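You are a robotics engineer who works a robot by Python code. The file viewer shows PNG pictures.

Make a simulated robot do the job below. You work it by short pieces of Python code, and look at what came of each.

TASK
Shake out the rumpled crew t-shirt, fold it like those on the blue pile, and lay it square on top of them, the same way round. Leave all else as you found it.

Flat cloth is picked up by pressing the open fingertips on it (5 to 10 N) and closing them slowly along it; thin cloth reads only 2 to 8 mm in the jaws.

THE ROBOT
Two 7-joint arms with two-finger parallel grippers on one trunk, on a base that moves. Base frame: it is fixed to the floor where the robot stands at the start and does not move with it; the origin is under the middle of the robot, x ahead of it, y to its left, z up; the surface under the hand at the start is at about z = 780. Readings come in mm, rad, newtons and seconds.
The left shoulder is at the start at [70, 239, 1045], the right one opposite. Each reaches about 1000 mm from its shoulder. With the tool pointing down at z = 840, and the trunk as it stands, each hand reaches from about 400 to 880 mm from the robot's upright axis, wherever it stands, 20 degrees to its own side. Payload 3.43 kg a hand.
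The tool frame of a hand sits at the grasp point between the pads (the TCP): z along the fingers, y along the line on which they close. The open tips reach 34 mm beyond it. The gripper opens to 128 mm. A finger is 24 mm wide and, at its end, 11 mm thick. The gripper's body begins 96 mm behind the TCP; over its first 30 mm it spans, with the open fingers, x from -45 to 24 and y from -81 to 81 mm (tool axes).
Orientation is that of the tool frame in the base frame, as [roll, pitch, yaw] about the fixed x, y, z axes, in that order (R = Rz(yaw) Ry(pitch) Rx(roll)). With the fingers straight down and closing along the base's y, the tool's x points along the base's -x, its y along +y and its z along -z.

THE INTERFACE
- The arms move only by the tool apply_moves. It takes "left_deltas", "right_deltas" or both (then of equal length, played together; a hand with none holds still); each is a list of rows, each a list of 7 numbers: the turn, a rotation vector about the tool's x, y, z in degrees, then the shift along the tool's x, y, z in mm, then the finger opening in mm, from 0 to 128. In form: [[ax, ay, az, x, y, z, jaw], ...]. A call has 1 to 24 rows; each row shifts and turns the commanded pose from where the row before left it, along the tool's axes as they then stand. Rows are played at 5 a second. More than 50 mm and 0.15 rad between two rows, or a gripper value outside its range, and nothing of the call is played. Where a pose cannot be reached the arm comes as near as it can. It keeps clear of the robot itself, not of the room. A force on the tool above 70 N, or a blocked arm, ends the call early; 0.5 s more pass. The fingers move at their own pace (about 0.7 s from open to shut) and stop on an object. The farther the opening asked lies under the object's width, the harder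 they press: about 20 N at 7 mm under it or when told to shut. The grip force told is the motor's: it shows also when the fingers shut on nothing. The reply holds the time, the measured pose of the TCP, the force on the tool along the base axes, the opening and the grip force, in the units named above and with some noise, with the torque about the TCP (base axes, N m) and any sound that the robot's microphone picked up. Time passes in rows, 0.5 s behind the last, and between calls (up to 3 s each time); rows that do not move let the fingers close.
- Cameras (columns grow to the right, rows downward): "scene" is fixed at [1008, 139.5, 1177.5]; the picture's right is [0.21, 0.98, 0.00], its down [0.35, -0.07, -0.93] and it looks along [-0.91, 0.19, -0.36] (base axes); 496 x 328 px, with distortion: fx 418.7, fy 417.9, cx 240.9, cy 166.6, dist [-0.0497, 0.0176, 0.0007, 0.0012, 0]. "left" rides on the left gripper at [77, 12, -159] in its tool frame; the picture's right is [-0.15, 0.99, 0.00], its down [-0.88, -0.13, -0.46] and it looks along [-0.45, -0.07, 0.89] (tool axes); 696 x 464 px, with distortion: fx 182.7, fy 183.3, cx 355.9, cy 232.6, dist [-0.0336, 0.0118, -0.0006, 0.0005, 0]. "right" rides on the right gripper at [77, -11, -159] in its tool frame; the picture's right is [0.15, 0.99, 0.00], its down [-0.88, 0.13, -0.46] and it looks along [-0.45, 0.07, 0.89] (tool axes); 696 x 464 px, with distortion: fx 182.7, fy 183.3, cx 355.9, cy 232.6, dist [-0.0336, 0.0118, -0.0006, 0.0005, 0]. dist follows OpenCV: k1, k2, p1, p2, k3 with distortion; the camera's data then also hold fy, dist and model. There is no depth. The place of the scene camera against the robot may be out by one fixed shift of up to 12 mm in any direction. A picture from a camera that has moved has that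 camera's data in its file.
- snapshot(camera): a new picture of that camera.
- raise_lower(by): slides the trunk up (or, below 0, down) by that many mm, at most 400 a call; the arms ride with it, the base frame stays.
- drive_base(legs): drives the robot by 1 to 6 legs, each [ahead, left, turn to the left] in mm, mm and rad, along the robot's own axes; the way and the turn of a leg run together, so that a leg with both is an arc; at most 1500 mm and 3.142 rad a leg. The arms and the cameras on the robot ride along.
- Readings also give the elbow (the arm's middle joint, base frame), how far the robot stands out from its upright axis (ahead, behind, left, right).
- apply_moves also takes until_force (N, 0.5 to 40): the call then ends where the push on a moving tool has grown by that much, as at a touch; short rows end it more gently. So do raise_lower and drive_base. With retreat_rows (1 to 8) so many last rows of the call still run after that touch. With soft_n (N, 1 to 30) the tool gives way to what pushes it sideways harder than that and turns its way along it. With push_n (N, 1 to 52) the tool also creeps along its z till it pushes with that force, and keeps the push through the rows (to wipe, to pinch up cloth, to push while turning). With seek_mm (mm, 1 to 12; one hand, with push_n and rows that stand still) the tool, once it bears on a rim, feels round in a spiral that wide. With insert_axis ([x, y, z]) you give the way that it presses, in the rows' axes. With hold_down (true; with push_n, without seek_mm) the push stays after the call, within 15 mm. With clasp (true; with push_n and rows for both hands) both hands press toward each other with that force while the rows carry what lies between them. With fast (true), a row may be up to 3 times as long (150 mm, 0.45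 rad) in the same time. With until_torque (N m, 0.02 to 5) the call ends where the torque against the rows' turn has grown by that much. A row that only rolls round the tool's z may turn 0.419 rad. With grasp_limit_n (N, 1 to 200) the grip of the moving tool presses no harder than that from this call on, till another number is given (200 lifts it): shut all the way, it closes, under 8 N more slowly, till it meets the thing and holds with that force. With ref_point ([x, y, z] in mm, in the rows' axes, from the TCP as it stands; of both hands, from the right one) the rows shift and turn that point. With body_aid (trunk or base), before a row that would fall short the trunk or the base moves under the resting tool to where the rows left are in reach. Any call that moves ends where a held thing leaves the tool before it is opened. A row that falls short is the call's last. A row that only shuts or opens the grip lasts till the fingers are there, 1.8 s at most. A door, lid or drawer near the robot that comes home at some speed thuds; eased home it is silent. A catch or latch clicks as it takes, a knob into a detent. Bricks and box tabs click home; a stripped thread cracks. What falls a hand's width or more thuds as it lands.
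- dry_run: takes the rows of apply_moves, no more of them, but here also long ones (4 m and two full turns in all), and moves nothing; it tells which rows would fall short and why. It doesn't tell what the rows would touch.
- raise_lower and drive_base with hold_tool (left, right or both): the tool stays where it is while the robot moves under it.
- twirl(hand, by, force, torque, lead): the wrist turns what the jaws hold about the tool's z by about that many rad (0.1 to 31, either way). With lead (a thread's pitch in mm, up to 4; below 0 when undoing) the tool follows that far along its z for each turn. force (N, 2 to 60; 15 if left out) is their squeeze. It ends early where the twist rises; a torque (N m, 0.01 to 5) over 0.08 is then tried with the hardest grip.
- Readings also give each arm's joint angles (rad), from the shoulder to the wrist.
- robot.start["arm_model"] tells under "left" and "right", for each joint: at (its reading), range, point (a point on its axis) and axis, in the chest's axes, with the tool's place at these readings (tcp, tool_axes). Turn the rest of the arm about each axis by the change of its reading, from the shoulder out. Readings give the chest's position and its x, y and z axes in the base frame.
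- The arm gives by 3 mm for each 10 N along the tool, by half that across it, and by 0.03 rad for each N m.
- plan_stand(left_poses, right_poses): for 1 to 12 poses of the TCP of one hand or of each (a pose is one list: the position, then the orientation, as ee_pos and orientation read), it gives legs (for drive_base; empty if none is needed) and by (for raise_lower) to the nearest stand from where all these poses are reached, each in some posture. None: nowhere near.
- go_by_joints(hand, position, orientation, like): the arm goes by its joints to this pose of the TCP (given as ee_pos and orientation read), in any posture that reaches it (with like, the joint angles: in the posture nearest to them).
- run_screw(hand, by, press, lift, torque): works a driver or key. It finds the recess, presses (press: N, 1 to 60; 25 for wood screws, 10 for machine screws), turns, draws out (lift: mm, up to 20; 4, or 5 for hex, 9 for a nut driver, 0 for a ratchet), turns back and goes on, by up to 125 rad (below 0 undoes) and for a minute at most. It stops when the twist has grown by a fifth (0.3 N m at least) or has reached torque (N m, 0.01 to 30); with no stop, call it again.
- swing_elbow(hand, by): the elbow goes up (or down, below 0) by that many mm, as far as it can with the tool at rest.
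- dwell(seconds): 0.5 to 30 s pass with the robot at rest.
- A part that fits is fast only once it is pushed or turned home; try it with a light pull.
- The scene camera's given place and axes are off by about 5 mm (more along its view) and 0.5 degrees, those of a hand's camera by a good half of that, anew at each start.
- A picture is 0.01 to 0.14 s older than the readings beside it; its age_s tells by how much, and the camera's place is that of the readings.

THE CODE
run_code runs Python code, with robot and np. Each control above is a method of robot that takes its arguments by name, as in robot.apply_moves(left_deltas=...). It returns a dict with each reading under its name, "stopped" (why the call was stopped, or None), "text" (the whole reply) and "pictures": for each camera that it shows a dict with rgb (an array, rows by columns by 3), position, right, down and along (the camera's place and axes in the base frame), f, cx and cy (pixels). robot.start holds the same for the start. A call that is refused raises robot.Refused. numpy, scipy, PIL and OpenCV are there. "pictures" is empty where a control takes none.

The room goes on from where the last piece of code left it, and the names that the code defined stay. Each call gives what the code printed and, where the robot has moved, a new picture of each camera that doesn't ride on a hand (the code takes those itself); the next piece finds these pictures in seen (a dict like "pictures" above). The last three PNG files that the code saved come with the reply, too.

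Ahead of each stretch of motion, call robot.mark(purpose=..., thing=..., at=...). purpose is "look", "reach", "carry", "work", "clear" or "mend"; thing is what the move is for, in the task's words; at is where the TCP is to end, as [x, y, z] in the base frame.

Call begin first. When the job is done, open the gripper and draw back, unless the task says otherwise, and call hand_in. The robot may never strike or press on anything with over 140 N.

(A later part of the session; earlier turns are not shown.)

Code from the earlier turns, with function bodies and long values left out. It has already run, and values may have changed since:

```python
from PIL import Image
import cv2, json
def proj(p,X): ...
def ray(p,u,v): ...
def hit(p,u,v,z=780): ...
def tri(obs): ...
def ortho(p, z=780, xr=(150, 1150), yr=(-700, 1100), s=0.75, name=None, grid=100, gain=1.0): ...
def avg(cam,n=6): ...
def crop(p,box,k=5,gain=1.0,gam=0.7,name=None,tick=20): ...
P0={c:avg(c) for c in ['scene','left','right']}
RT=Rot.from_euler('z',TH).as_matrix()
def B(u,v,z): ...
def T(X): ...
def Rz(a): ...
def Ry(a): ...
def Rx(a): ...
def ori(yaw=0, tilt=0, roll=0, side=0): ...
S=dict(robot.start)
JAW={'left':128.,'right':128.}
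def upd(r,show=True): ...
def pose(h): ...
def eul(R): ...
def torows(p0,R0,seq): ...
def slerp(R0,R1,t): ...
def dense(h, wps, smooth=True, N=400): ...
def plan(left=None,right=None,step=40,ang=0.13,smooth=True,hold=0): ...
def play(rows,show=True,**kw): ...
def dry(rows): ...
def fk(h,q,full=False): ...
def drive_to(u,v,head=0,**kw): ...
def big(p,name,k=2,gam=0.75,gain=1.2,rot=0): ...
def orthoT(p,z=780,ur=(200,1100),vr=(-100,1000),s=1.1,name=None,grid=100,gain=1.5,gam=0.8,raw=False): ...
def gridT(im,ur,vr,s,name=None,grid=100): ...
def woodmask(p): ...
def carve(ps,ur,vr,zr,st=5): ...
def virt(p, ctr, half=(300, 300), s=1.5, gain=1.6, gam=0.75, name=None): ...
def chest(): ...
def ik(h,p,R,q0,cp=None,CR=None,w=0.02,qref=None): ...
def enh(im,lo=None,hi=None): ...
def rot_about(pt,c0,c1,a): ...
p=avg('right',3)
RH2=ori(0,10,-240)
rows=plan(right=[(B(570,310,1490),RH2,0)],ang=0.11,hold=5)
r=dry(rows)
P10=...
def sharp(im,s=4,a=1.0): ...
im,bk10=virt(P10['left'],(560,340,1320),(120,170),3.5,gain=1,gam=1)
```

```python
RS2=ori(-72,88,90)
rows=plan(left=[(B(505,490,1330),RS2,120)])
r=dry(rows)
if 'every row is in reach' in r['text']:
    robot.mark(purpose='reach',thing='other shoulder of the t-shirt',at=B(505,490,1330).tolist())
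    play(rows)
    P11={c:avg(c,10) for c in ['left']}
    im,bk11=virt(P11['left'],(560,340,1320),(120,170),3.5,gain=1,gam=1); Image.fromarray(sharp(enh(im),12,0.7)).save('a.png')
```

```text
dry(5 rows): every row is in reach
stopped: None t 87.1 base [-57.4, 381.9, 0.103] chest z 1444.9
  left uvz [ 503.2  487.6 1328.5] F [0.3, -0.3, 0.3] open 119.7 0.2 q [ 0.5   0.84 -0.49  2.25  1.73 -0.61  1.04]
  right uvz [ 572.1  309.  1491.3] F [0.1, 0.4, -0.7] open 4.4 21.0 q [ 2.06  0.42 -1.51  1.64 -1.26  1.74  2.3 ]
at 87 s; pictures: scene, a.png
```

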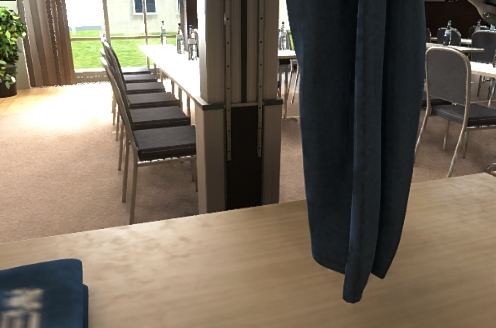

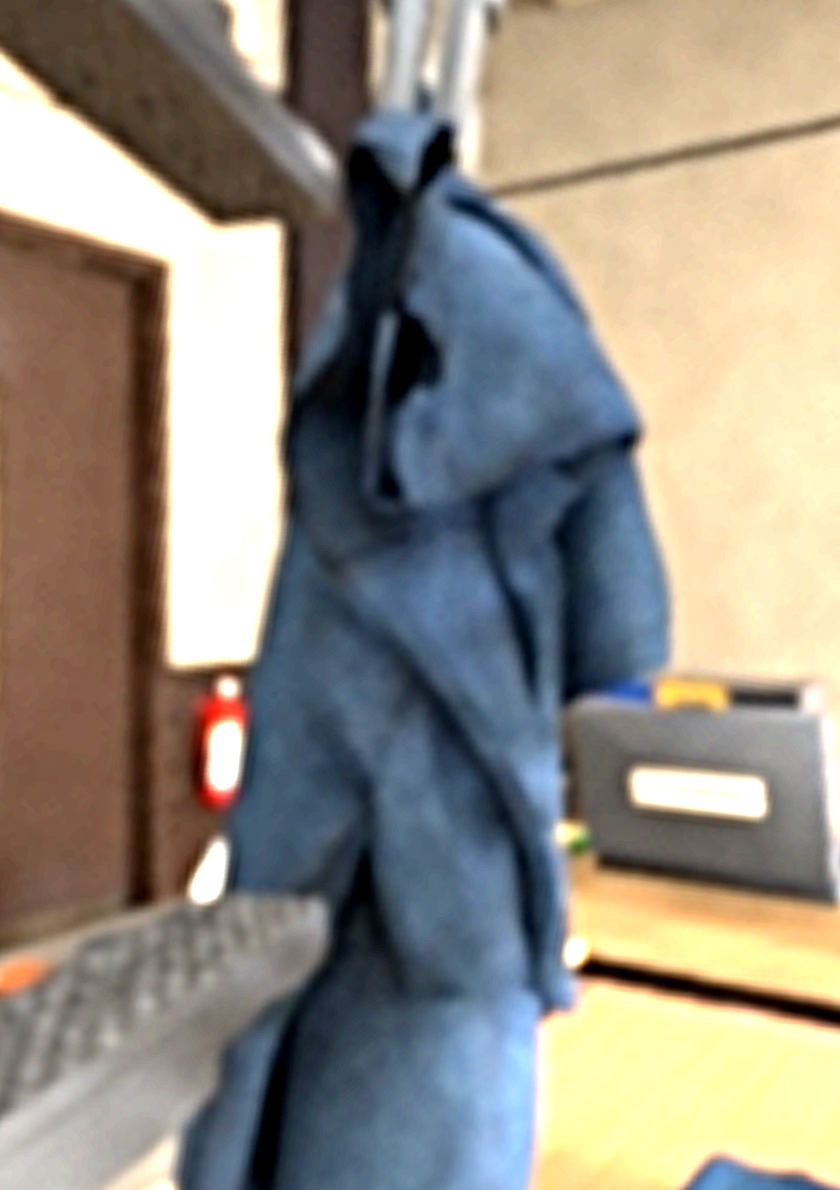

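```python
ft={'fold':((626,438),(641,435)),'tipB':((410,516),(388,508)),'open top':((432,330),(400,308)),'hook':((405,185),(403,190)),'slv tip':((543,1030),(565,1010)),'armpit':((360,840),(365,850)),'lobe':((650,650),(668,650)),'dimple':((335,570),(338,572))}
for k,(a,b) in ft.items():
    X,e=tri([(P10['left'],*bk10(*a)),(P11['left'],*bk11(*b))]); print(k,T(X).round(),np.round(e,1).tolist(),'top view',proj(P10['right'],X).round())
im=crop(P10['right'],(250,100,460,290),5,1.8)
for k,(a,b) in ft.items():
    d=ray(P11['left'],*bk11(*b)); 
    for t in range(200,440,20):
        uv=proj(P10['right'],P11['left']['position']+d*t); c=(int((uv[0]-249.5)*5),int((uv[1]-99.5)*5))
        cv2.circle(im,c,2,(255,0,0),-1)
    cv2.putText(im,k,c,0,0.5,(255,0,0),1)
Image.fromarray(im).save('a.png')
```

```text
fold [ 516.  284. 1368.] [[-0.4, -0.3], [0.5, 0.4]] top view [403. 214.]
tipB [ 543.  381. 1342.] [[-0.1, -0.0], [0.2, 0.0]] top view [355. 239.]
open top [ 531.  394. 1388.] [[-0.0, 0.0], [0.0, 0.0]] top view [352. 259.]
hook [ 565.  340. 1437.] [[0.3, 0.2], [-0.3, -0.2]] top view [351. 235.]
slv tip [ 560.  244. 1171.] [[-0.0, 0.1], [0.1, -0.1]] top view [393. 170.]
armpit [ 574.  348. 1249.] [[0.6, -0.4], [-0.9, 0.5]] top view [359. 205.]
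lobe [ 525.  238. 1300.] [[-0.1, 0.0], [0.1, -0.0]] top view [414. 183.]
dimple [ 584.  347. 1327.] [[0.1, 0.0], [-0.1, 0.0]] top view [350. 210.]
at 87 s; pictures: a.png
```

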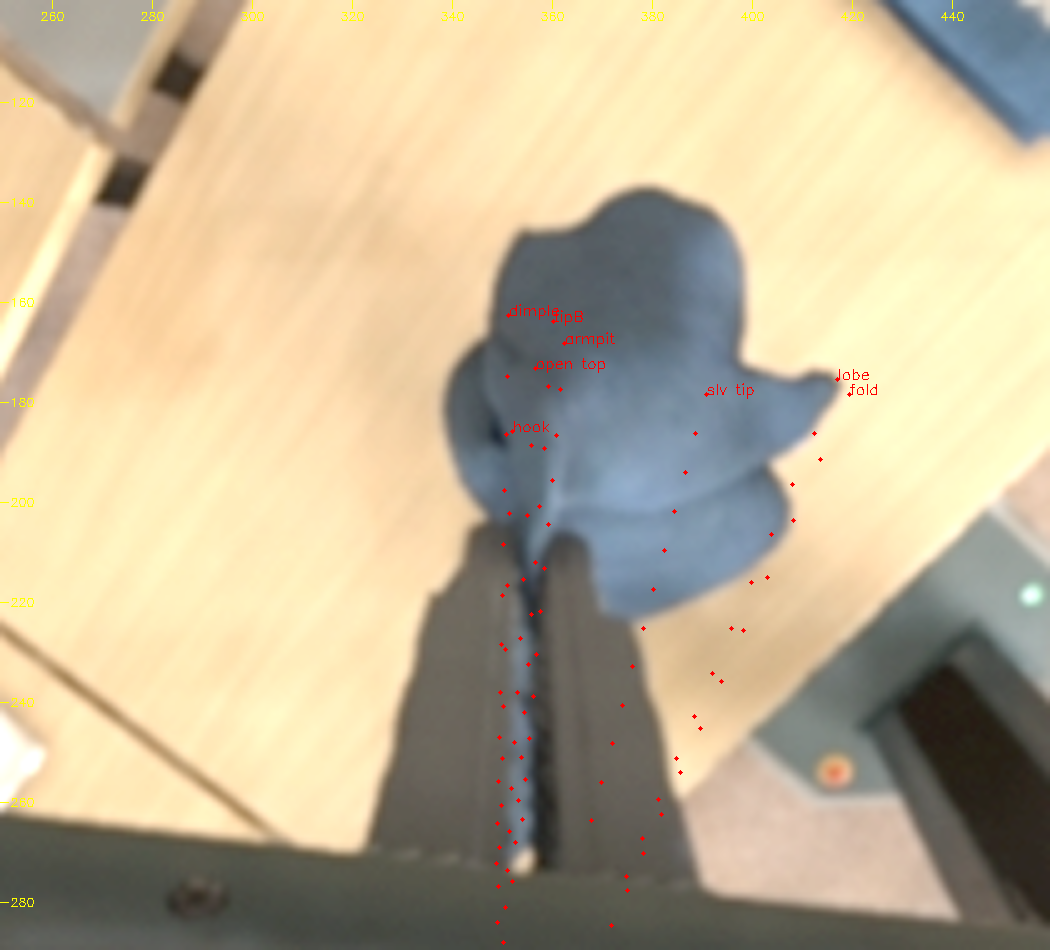

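```python
for pe,ro in [((690,280,1500),-305),((700,240,1500),-305),((660,280,1500),-295)]:
    RH3=ori(0,10,ro)
    rows=plan(right=[(B(*pe),RH3,0)],left=[(B(540,450,1270),ori(-58,88,90),120)],ang=0.1,hold=4)
    r=dry(rows)
    if 'every row is in reach' in r['text']:
        robot.mark(purpose='work',thing='crew t-shirt (turn its free sleeve to the left hand)',at=B(*pe).tolist())
        play(rows)
        P12={c:avg(c,8) for c in ['left','scene','right']}
        im,bk12=virt(P12['left'],(pe[0]-10,pe[1]+10,1310),(140,190),3.2,gain=1,gam=1); Image.fromarray(sharp(enh(im),12,0.7)).save('a.png')
        crop(P12['right'],(250,100,460,290),5,1.8,name='b.png')
        crop(P12['scene'],(260,0,496,200),4,3.5,gam=1.0,name='c.png');
        break
```

```text
dry(17 rows): every row is in reach
stopped: None t 91.2 base [-57.4, 381.9, 0.103] chest z 1444.7
  left uvz [ 539.7  451.1 1269.2] F [-0.3, -0.4, 0.1] open 119.7 0.2 q [ 0.38  0.65 -0.52  2.25  1.08 -0.55  1.4 ]
  right uvz [ 688.7  278.5 1499.1] F [-0.2, 0.1, -1.3] open 4.4 19.8 q [ 2.17  0.31 -1.86  1.2  -1.15  1.58  3.02]
at 92 s; pictures: scene, a.png, b.png, c.png
```

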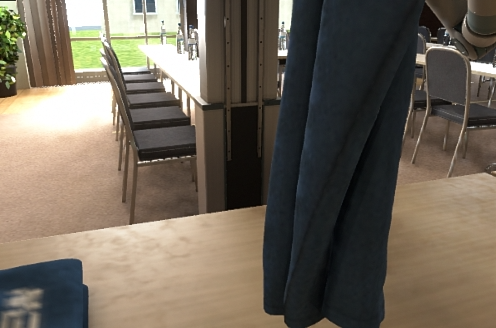

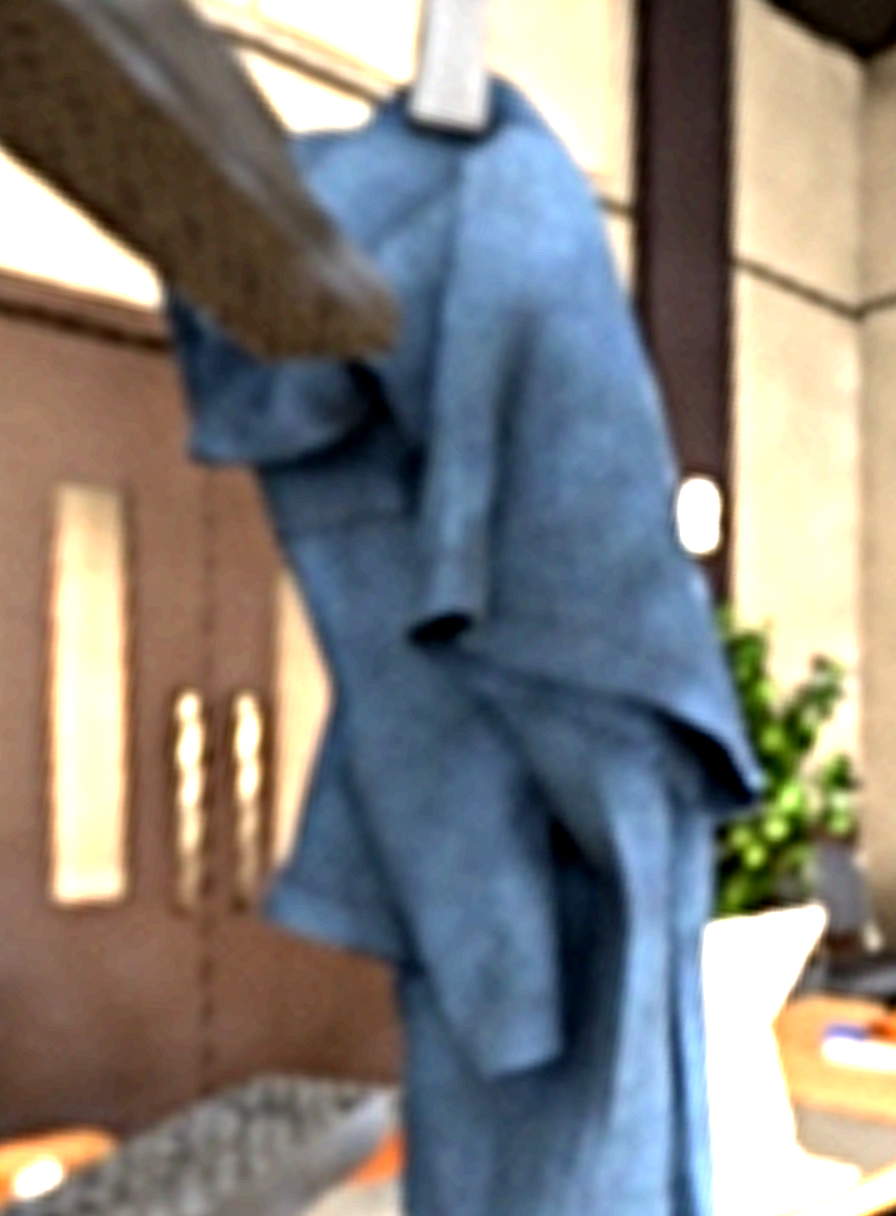

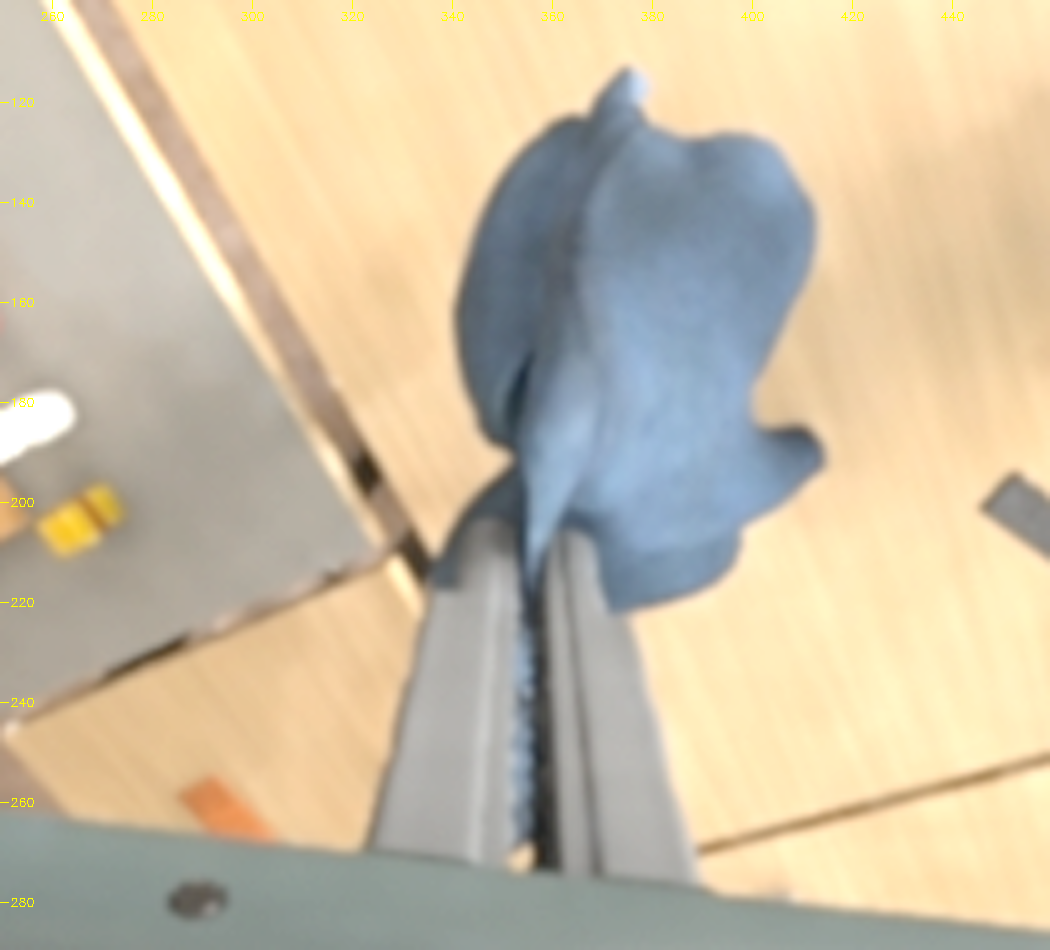

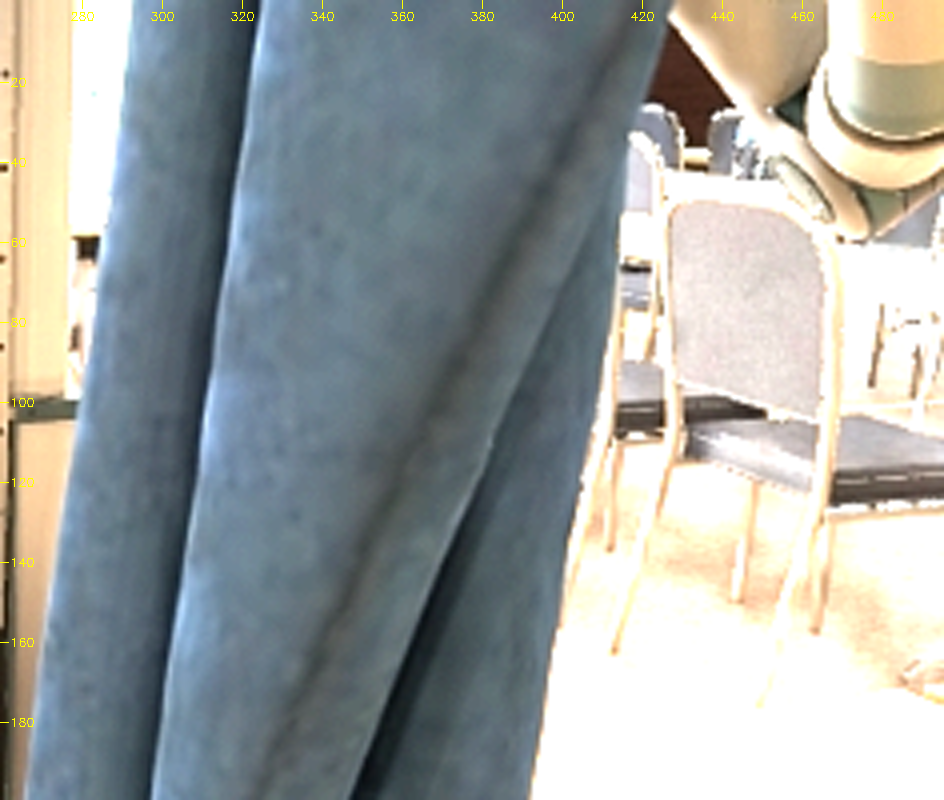

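```python
def moved(p,Rm,c0,c1):
    q=dict(p); q['position']=c1+Rm@(p['position']-c0)
    for k in('right','down','along'): q[k]=Rm@p[k]
    return q
c0=B(572.1,309,1491.3)+34*RH2[:,2]; c1=pose('right')[0]+34*pose('right')[1][:,2]
for ang in(-65,-55):
    Q11=moved(P11['left'],Rz(ang),c0,c1)
    print(ang)
    for k,a,b in [('slvA tip',(668,655),(440,630)),('collar',(388,508),(193,458)),('fold',(641,435),(365,385)),('dimple',(338,572),(283,537)),('Btip',(565,1010),(500,1075)),('Btip2',(565,1010),(560,1060)),('Bunder',(405,992),(268,915))]:
        X,e=tri([(Q11,*bk11(*a)),(P12['left'],*bk12(*b))]); print(' ',k,T(X).round(),np.round(e,1).tolist())
im,bk=virt(P12['left'],(680,290,1250),(110,130),4.5,gain=1,gam=1); Image.fromarray(sharp(enh(im),16,0.8)).save('a.png')
```

```text
-65
  slvA tip [ 639.  328. 1303.] [[3.3, -0.2], [-3.3, 0.3]]
  collar [ 745.  342. 1355.] [[-3.3, -0.3], [2.3, -0.5]]
  fold [ 661.  338. 1370.] [[2.4, 0.4], [-2.1, 0.7]]
  dimple [ 742.  310. 1336.] [[-1.2, -0.0], [0.9, -0.1]]
  Btip [ 648.  294. 1181.] [[5.4, -2.0], [-5.3, -1.0]]
  Btip2 [ 639.  281. 1180.] [[2.7, -0.9], [-2.8, -0.5]]
  Bunder [ 729.  323. 1217.] [[2.9, -0.7], [-2.0, -0.4]]
-55
  slvA tip [ 639.  329. 1304.] [[3.7, -0.1], [-3.6, 0.3]]
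  collar [ 733.  349. 1353.] [[-2.3, -0.2], [1.6, -0.3]]
  fold [ 657.  341. 1368.] [[2.5, 0.3], [-2.2, 0.6]]
  dimple [ 735.  315. 1335.] [[-0.7, -0.0], [0.5, -0.1]]
  Btip [ 650.  292. 1182.] [[6.4, -2.0], [-6.1, -0.9]]
  Btip2 [ 642.  276. 1180.] [[3.7, -1.0], [-3.6, -0.5]]
  Bunder [ 721.  328. 1217.] [[2.6, -0.5], [-1.9, -0.3]]
at 92 s; pictures: a.png
```

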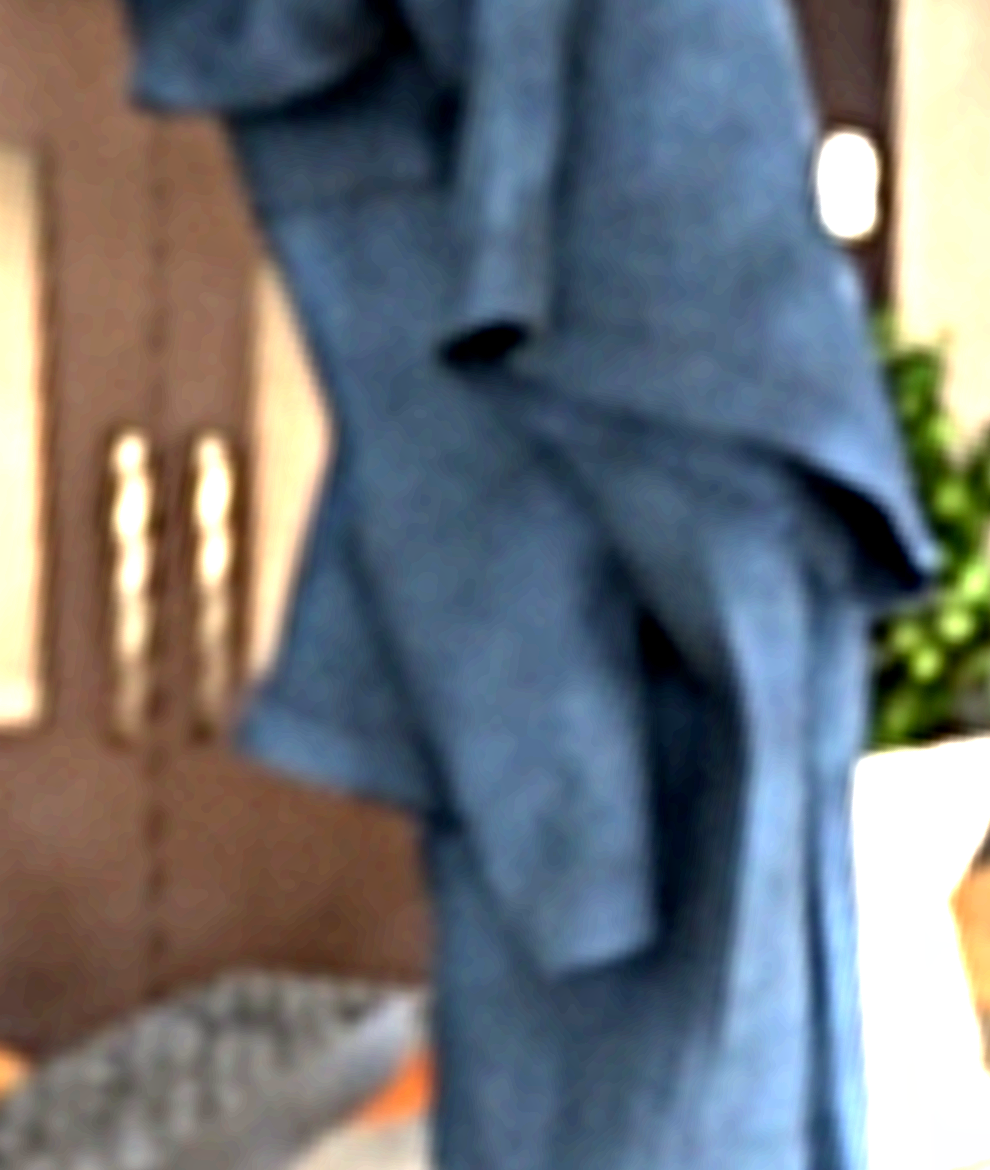

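```python
RG4=ori(-48,88,0); dd=T(RG4[:,2]); tgt=np.array([655,295,1215.]); pre=tgt-115*dd
rows=plan(left=[(B(*pre),RG4,70)],ang=0.135)
r=dry(rows); r2=dry(plan(left=[(B(*pre),RG4,70),(B(*tgt),RG4,70)]))
if 'every row is in reach' in r2['text']:
    robot.mark(purpose='reach',thing='free sleeve of the t-shirt',at=B(*tgt).tolist())
    play(rows)
    P13={c:avg(c,8) for c in ['left']}
    im,bk13=virt(P13['left'],(680,290,1250),(110,130),4.5,gain=1,gam=1); Image.fromarray(sharp(enh(im),16,0.6)).save('a.png')
    bk12b=bk
```

```text
dry(13 rows): every row is in reach
dry(17 rows): every row is in reach
stopped: None t 95.8 base [-57.4, 381.9, 0.103] chest z 1444.2
  left uvz [ 579.7  378.4 1218.9] F [0.7, -0.7, -0.1] open 69.8 0.0 q [ 0.51  0.55 -0.86  2.14  0.22 -0.5   0.53]
  right uvz [ 689.8  278.1 1498.9] F [-0.3, -0.1, -1.8] open 4.4 20.1 q [ 2.17  0.31 -1.86  1.2  -1.15  1.58  3.02]
at 96 s; pictures: scene, a.png
```

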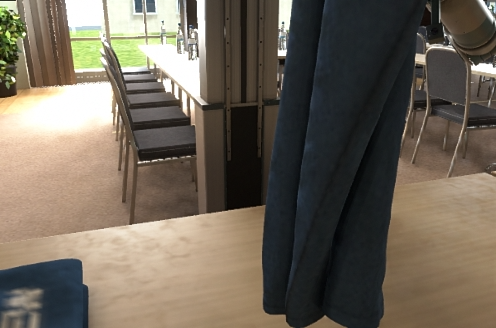

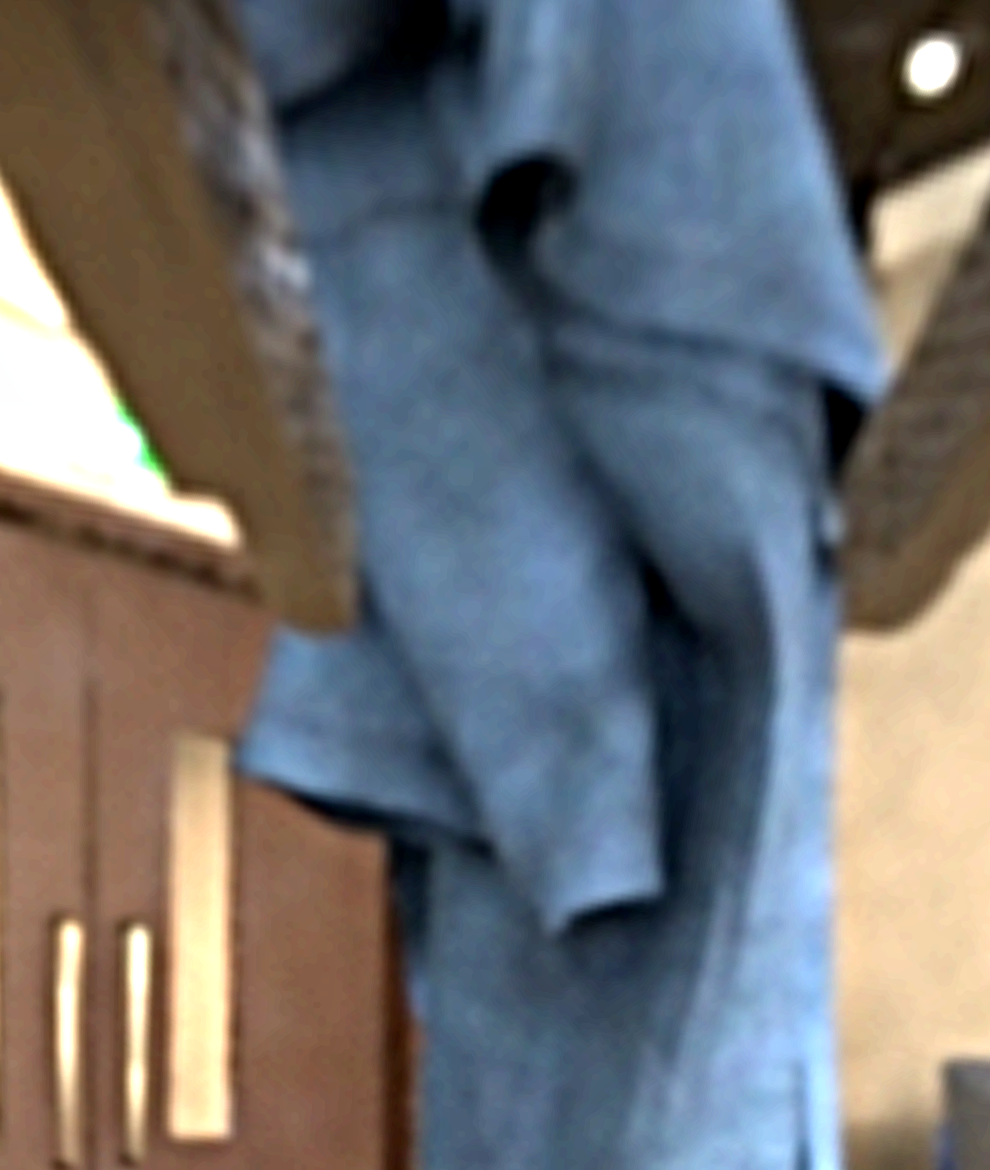

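```python
for k,a,b in [('tipL',(552,975),(556,930)),('tipR',(655,945),(662,888)),('under',(238,740),(238,762)),('groove top',(650,635),(655,580)),('Atip',(490,330),(525,165)),('shpt',(440,185),(470,212)),('cross',(455,825),(490,852)),('spot',(575,830),(595,730)),('Acorner',(935,560),(885,390))]:
    X,e=tri([(P12['left'],*bk12b(*a)),(P13['left'],*bk13(*b))]); p,R=pose('left'); print(k,T(X).round(),np.round(e,1).tolist(),'tool',(R.T@(X-p)).round())
```

```text
tipL [ 652.  301. 1171.] [[-0.1, 0.6], [-0.8, -0.1]] tool [ 44.   2. 108.]
tipR [ 634.  290. 1179.] [[-0.2, 0.7], [-0.9, -0.2]] tool [ 36. -19. 104.]
under [ 732.  322. 1213.] [[0.0, -0.4], [0.6, 0.1]] tool [ -0.  76. 144.]
groove top [ 637.  288. 1241.] [[-0.1, 0.7], [-0.8, -0.1]] tool [-27. -18. 104.]
Atip [ 630.  336. 1299.] [[-0.0, 0.2], [-0.3, -0.0]] tool [-83.   9.  62.]
shpt [ 693.  290. 1340.] [[0.2, -1.9], [2.0, 0.4]] tool [-126.   25.  136.]
cross [ 689.  288. 1194.] [[0.6, -2.2], [2.8, 0.7]] tool [ 20.  21. 141.]
spot [ 630.  315. 1205.] [[-0.1, 0.7], [-0.9, -0.1]] tool [10. -5. 81.]
Acorner [ 579.  286. 1259.] [[-0.7, 6.3], [-6.7, -0.4]] tool [-43. -62.  66.]
at 96 s; pictures: none, as the robot has not moved
```

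```python
p,R=pose('left')
robot.mark(purpose='reach',thing='free sleeve of the t-shirt',at=(p+R@[0,7,94]).tolist())
rows={'left':[[0,0,0,0,4,25,64],[0,0,0,0,3,25,62],[0,0,0,0,0,22,62],[0,0,0,0,0,14,62],[0,0,0,0,0,8,62],[0,0,0,0,-2,0,40],[0,0,0,0,-2,0,20],[0,0,0,0,0,0,0],[0,0,0,0,0,0,0]]}
play(rows,grasp_limit_n=30)
P14={c:avg(c,4) for c in ['left']}
crop(P14['left'],(230,100,480,290),4,1.8,name='a.png');
```

```text
stopped: None t 99.4 base [-57.4, 381.9, 0.103] chest z 1443.8
  left uvz [ 643.2  310.9 1213.5] F [0.2, 0.6, 0.5] open 3.5 20.1 q [ 0.63  0.37 -0.92  1.9   0.22 -0.46  0.5 ]
  right uvz [ 689.8  277.7 1498.9] F [-0.5, 0.3, -2.1] open 4.4 20.3 q [ 2.17  0.31 -1.85  1.2  -1.15  1.59  3.02]
at 99 s; pictures: scene, a.png
```

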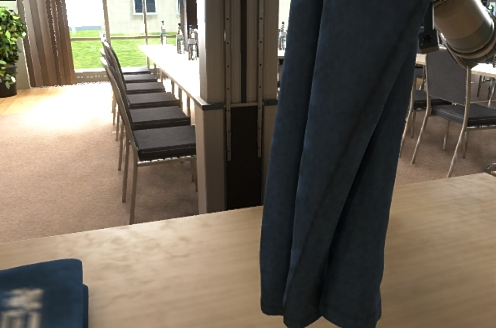

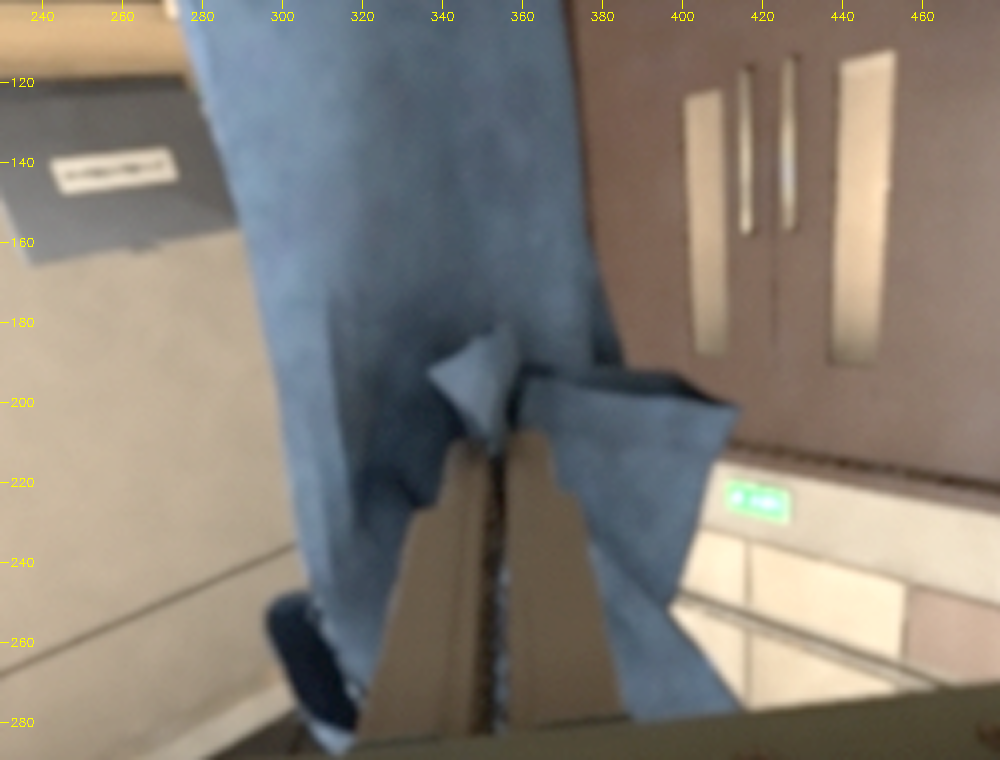

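```python
RHs=ori(0,10,-270); RLs=ori(-65,40)
rows=plan(left=[(B(600,400,1270),ori(-52,80),0),(B(600,540,1370),ori(-60,58),0),(B(610,640,1430),RLs,0)],right=[(B(665,250,1505),slerp(RH3,RHs,.3),0),(B(635,225,1510),slerp(RH3,RHs,.7),0),(B(610,200,1515),RHs,0)],step=35,hold=2)
r=dry(rows)
if 'every row is in reach' in r['text']:
    robot.mark(purpose='work',thing='crew t-shirt (spread it between the hands)',at=B(610,640,1430).tolist())
    play(rows)
    P15={c:avg(c,4) for c in ['left','right','scene']}
    big(P15['left'],'a.png');big(P15['right'],'b.png');big(P15['scene'],'c.png',gain=2)
```

```text
dry(15 rows): every row is in reach
stopped: None t 103.0 base [-57.4, 381.9, 0.103] chest z 1444.4
  left uvz [ 612.   642.4 1433.3] F [0.7, 0.2, -0.1] open 3.5 19.8 q [ 1.62  1.   -1.16  1.76  1.91 -1.35 -0.32]
  right uvz [ 608.5  201.2 1513.9] F [-0.8, 1.4, -1.7] open 3.8 19.8 q [ 2.23  0.57 -1.77  1.55 -1.17  1.64  2.52]
at 103 s; pictures: scene, a.png, b.png, c.png
```

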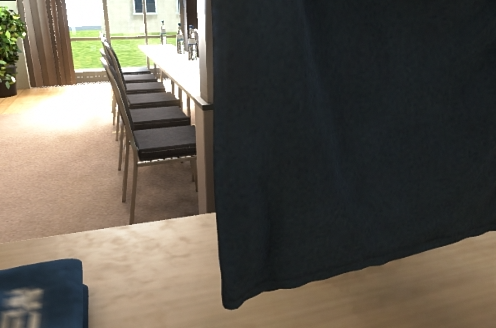

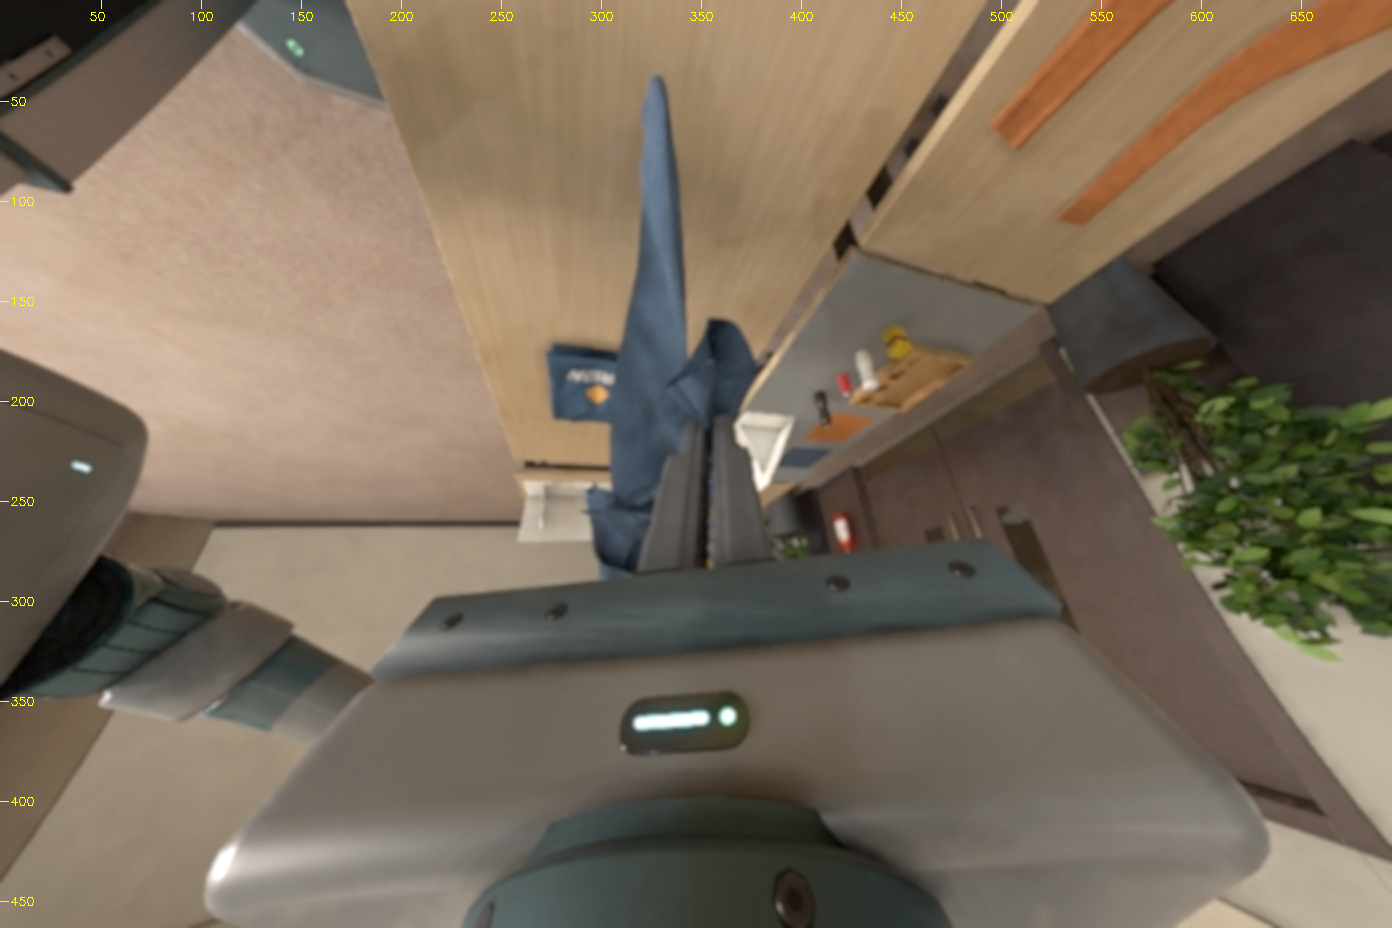

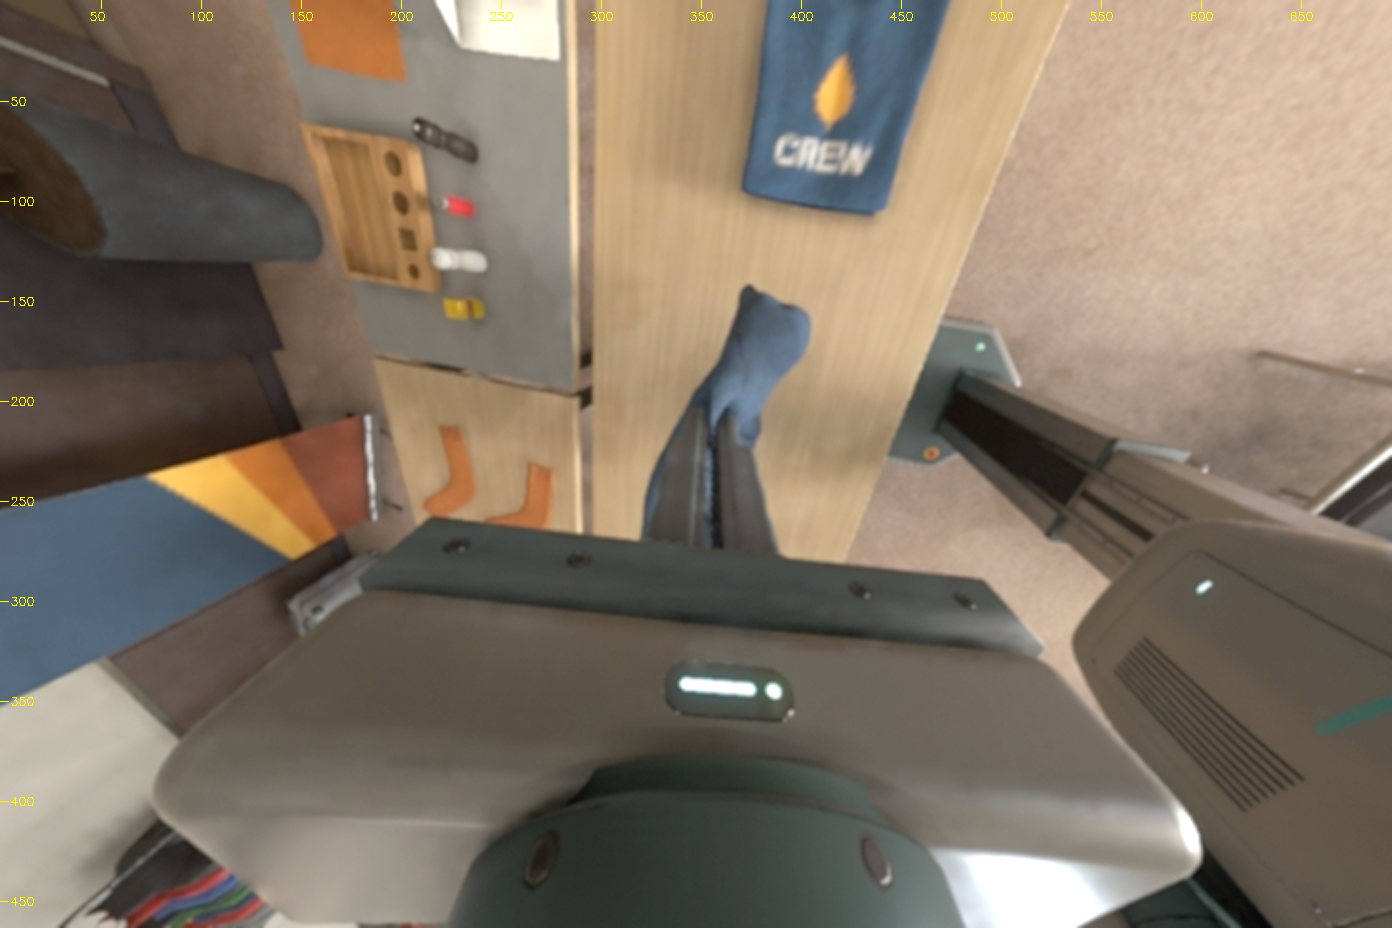

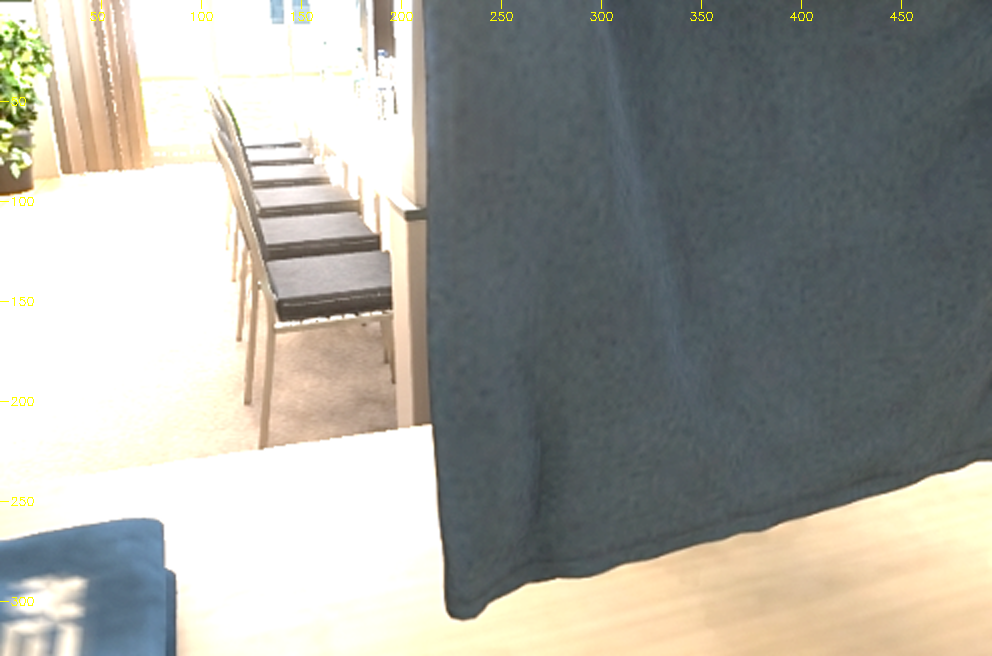

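```python
def hitU(p,x,y,u):
    d=T(ray(p,x,y)); o=T(p['position']); return o+d*(u-o[0])/d[0]
for xy in [(231,308),(265,291),(300,287),(350,271),(400,257),(450,242),(495,230),(214,0),(216,200)]:
    print(xy,hitU(P15['scene'],*xy,605).round())
print('left hem corner',hitU(P15['left'],329,39,600).round(), T(hit(P15['left'],329,39,830)).round())
print('chair legs',T(hit(P0['scene'],211,212,0)).round(),T(hit(P15['scene'],131,224,0)).round(),T(hit(P15['scene'],197,190,0)).round())
for h in JAW:
    p,R=pose(h); print(h,T(p+R[:,2]*22).round())
```

```text
(231, 308) [605. 157. 820.]
(265, 291) [605. 203. 836.]
(300, 287) [605. 252. 830.]
(350, 271) [605. 327. 839.]
(400, 257) [605. 408. 845.]
(450, 242) [605. 495. 853.]
(495, 230) [605. 581. 858.]
(214, 0) [ 605.  143. 1184.]
(216, 200) [605. 141. 974.]
left hem corner [ 600.  634. 1030.] [619. 567. 830.]
chair legs [-1214.   560.    -0.] [-1207.    81.     0.] [-1561.   548.     0.]
left [ 618.  630. 1416.]
right [ 612.  201. 1492.]
at 103 s; pictures: none, as the robot has not moved
```

```python
robot.mark(purpose='work',thing='crew t-shirt (draw the top edge taut)',at=B(612,712,1403).tolist())
r=play(plan(left=[(B(612,712,1403),None,0)],step=5),until_force=2.0)
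P16={c:avg(c,3) for c in ['left','right','scene']}
for xy in [(231,308)]: pass
big(P16['left'],'a.png');big(P16['scene'],'c.png',gain=2)
```

```text
stopped: None t 107.2 base [-57.4, 381.9, 0.103] chest z 1444.3
  left uvz [ 611.7  710.1 1402.6] F [-0.2, -1.9, 0.0] open 3.5 20.1 q [ 1.53  1.1  -1.13  1.7   1.94 -1.36 -0.49]
  right uvz [ 608.8  202.6 1514.5] F [0.8, 1.7, -0.3] open 3.8 19.7 q [ 2.23  0.57 -1.77  1.55 -1.17  1.64  2.52]
at 107 s; pictures: scene, a.png, c.png
```

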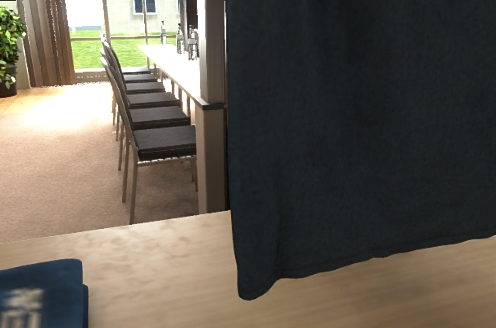

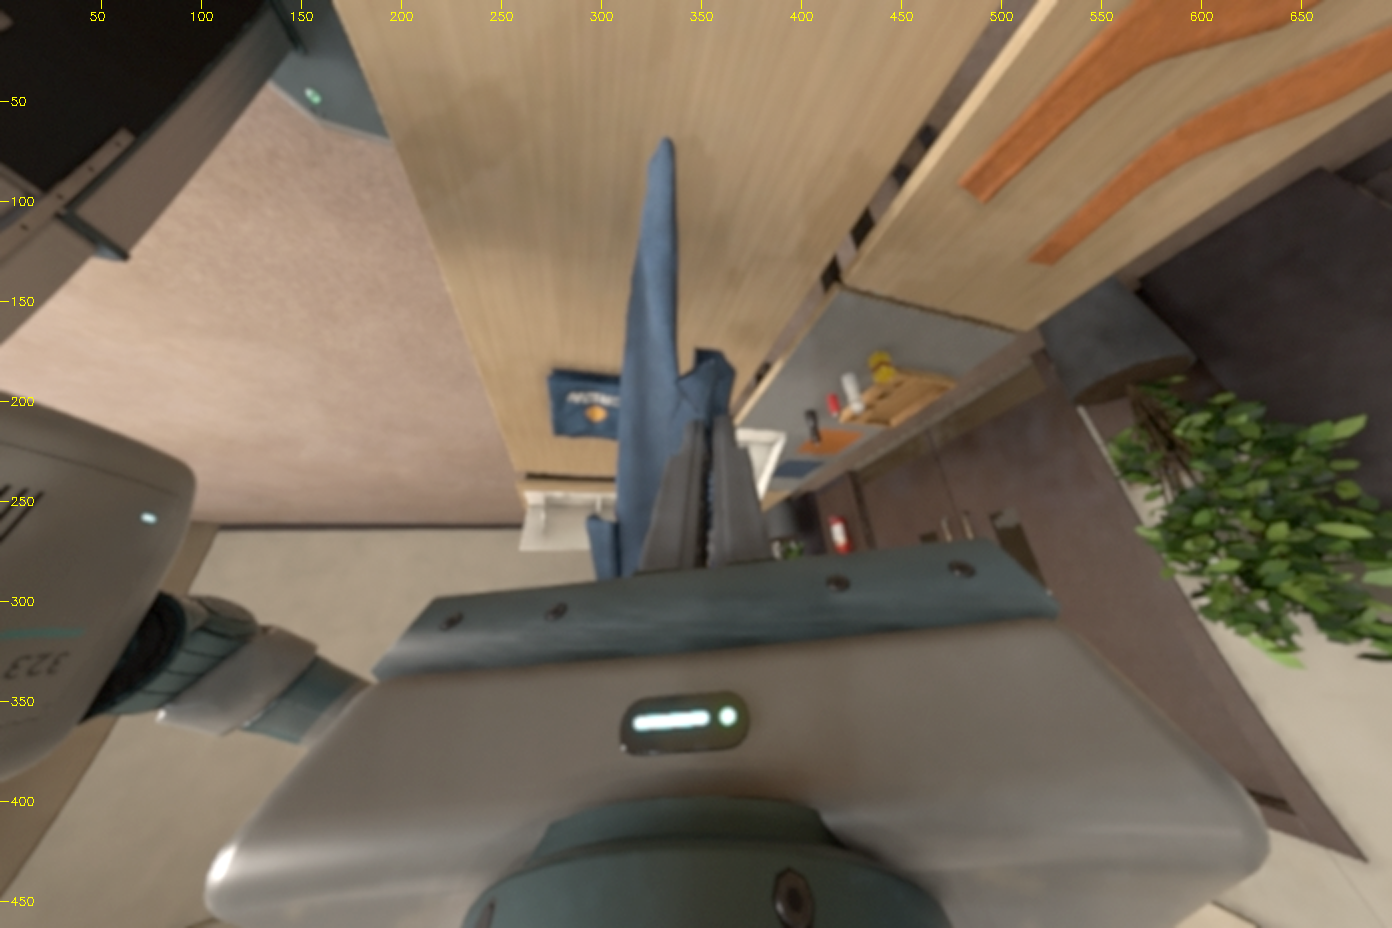

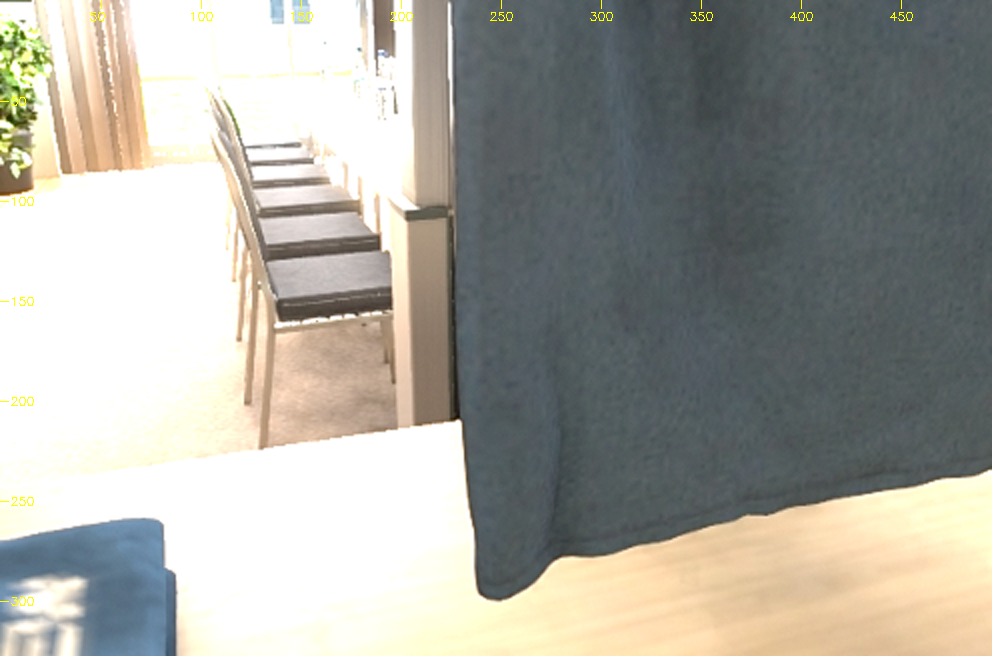

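```python
robot.mark(purpose='work',thing='crew t-shirt (shake out)',at=(pose('right')[0]+RT@[-330,40,0]).tolist())
drive_to(-350,440)
off=[(0,0,0),(50,0,40),(-45,0,-40),(-55,0,-45),(55,0,40),(60,0,45),(-45,0,-40),(-55,0,-45),(50,0,35),(20,0,10),(-40,0,-20),(-70,0,-40),(-80,0,-45),(-80,0,-45)]
rows={}
for h,sg in(('left',-1),('right',1)):
    p,R=pose(h); sl=[7]*11+[4,2,2]
    rows[h]=torows(p,R,[(p+RT@(np.array(o)+[0,sg*s,0]),R,0) for o,s in zip(off,sl)])
r=dry(rows)
if 'every row is in reach' in r['text']:
    play(rows,fast=True)
```

```text
stopped: None t 110.5 base [-395.6, 407.0, 0.095] chest z 1445.8
  left uvz [ 284.1  764.7 1401.3] F [0.3, -1.6, 0.6] open 3.5 20.3 q [ 1.53  1.1  -1.13  1.7   1.94 -1.37 -0.49]
  right uvz [ 279.   256.3 1513.3] F [-0.3, 2.1, -1.4] open 3.8 19.8 q [ 2.23  0.57 -1.77  1.55 -1.17  1.64  2.52]
dry(14 rows): every row is in reach
stopped: None t 115.1 base [-395.6, 407.0, 0.097] chest z 1444.6
  left uvz [ 203.6  764.1 1358.3] F [1.1, -1.4, -0.9] open 3.5 20.0 q [ 1.42  1.28 -1.11  1.99  1.94 -1.24 -0.42]
  right uvz [ 197.5  260.7 1470. ] F [-0.7, 1.2, -0.4] open 3.9 20.4 q [ 2.25  0.68 -1.77  1.89 -1.17  1.57  2.74]
at 115 s; pictures: scene
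```

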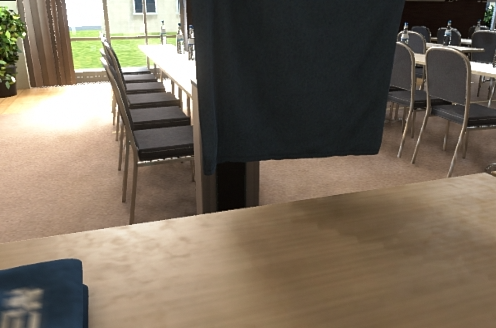

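```python
robot.mark(purpose='carry',thing='crew t-shirt (to lay it flat on the table)',at=(pose('right')[0]+[0,0,-300]).tolist())
upd(robot.raise_lower(by=-300))
P17={c:avg(c,4) for c in ['left','right','scene']}
crop(P17['scene'],(130,0,496,230),4,3.0,gam=1.0,name='a.png');big(P17['left'],'b.png')
```

```text
stopped: None t 119.2 base [-395.6, 407.0, 0.095] chest z 1143.6
  left uvz [ 202.5  762.7 1058.7] F [-0.2, -0.3, -0.3] open 3.5 20.0 q [ 1.45  1.28 -1.14  1.99  1.95 -1.23 -0.42]
  right uvz [ 196.9  261.5 1170.5] F [0.1, 1.0, -0.5] open 3.9 19.7 q [ 2.26  0.68 -1.77  1.88 -1.16  1.57  2.74]
at 119 s; pictures: scene, a.png, b.png
```

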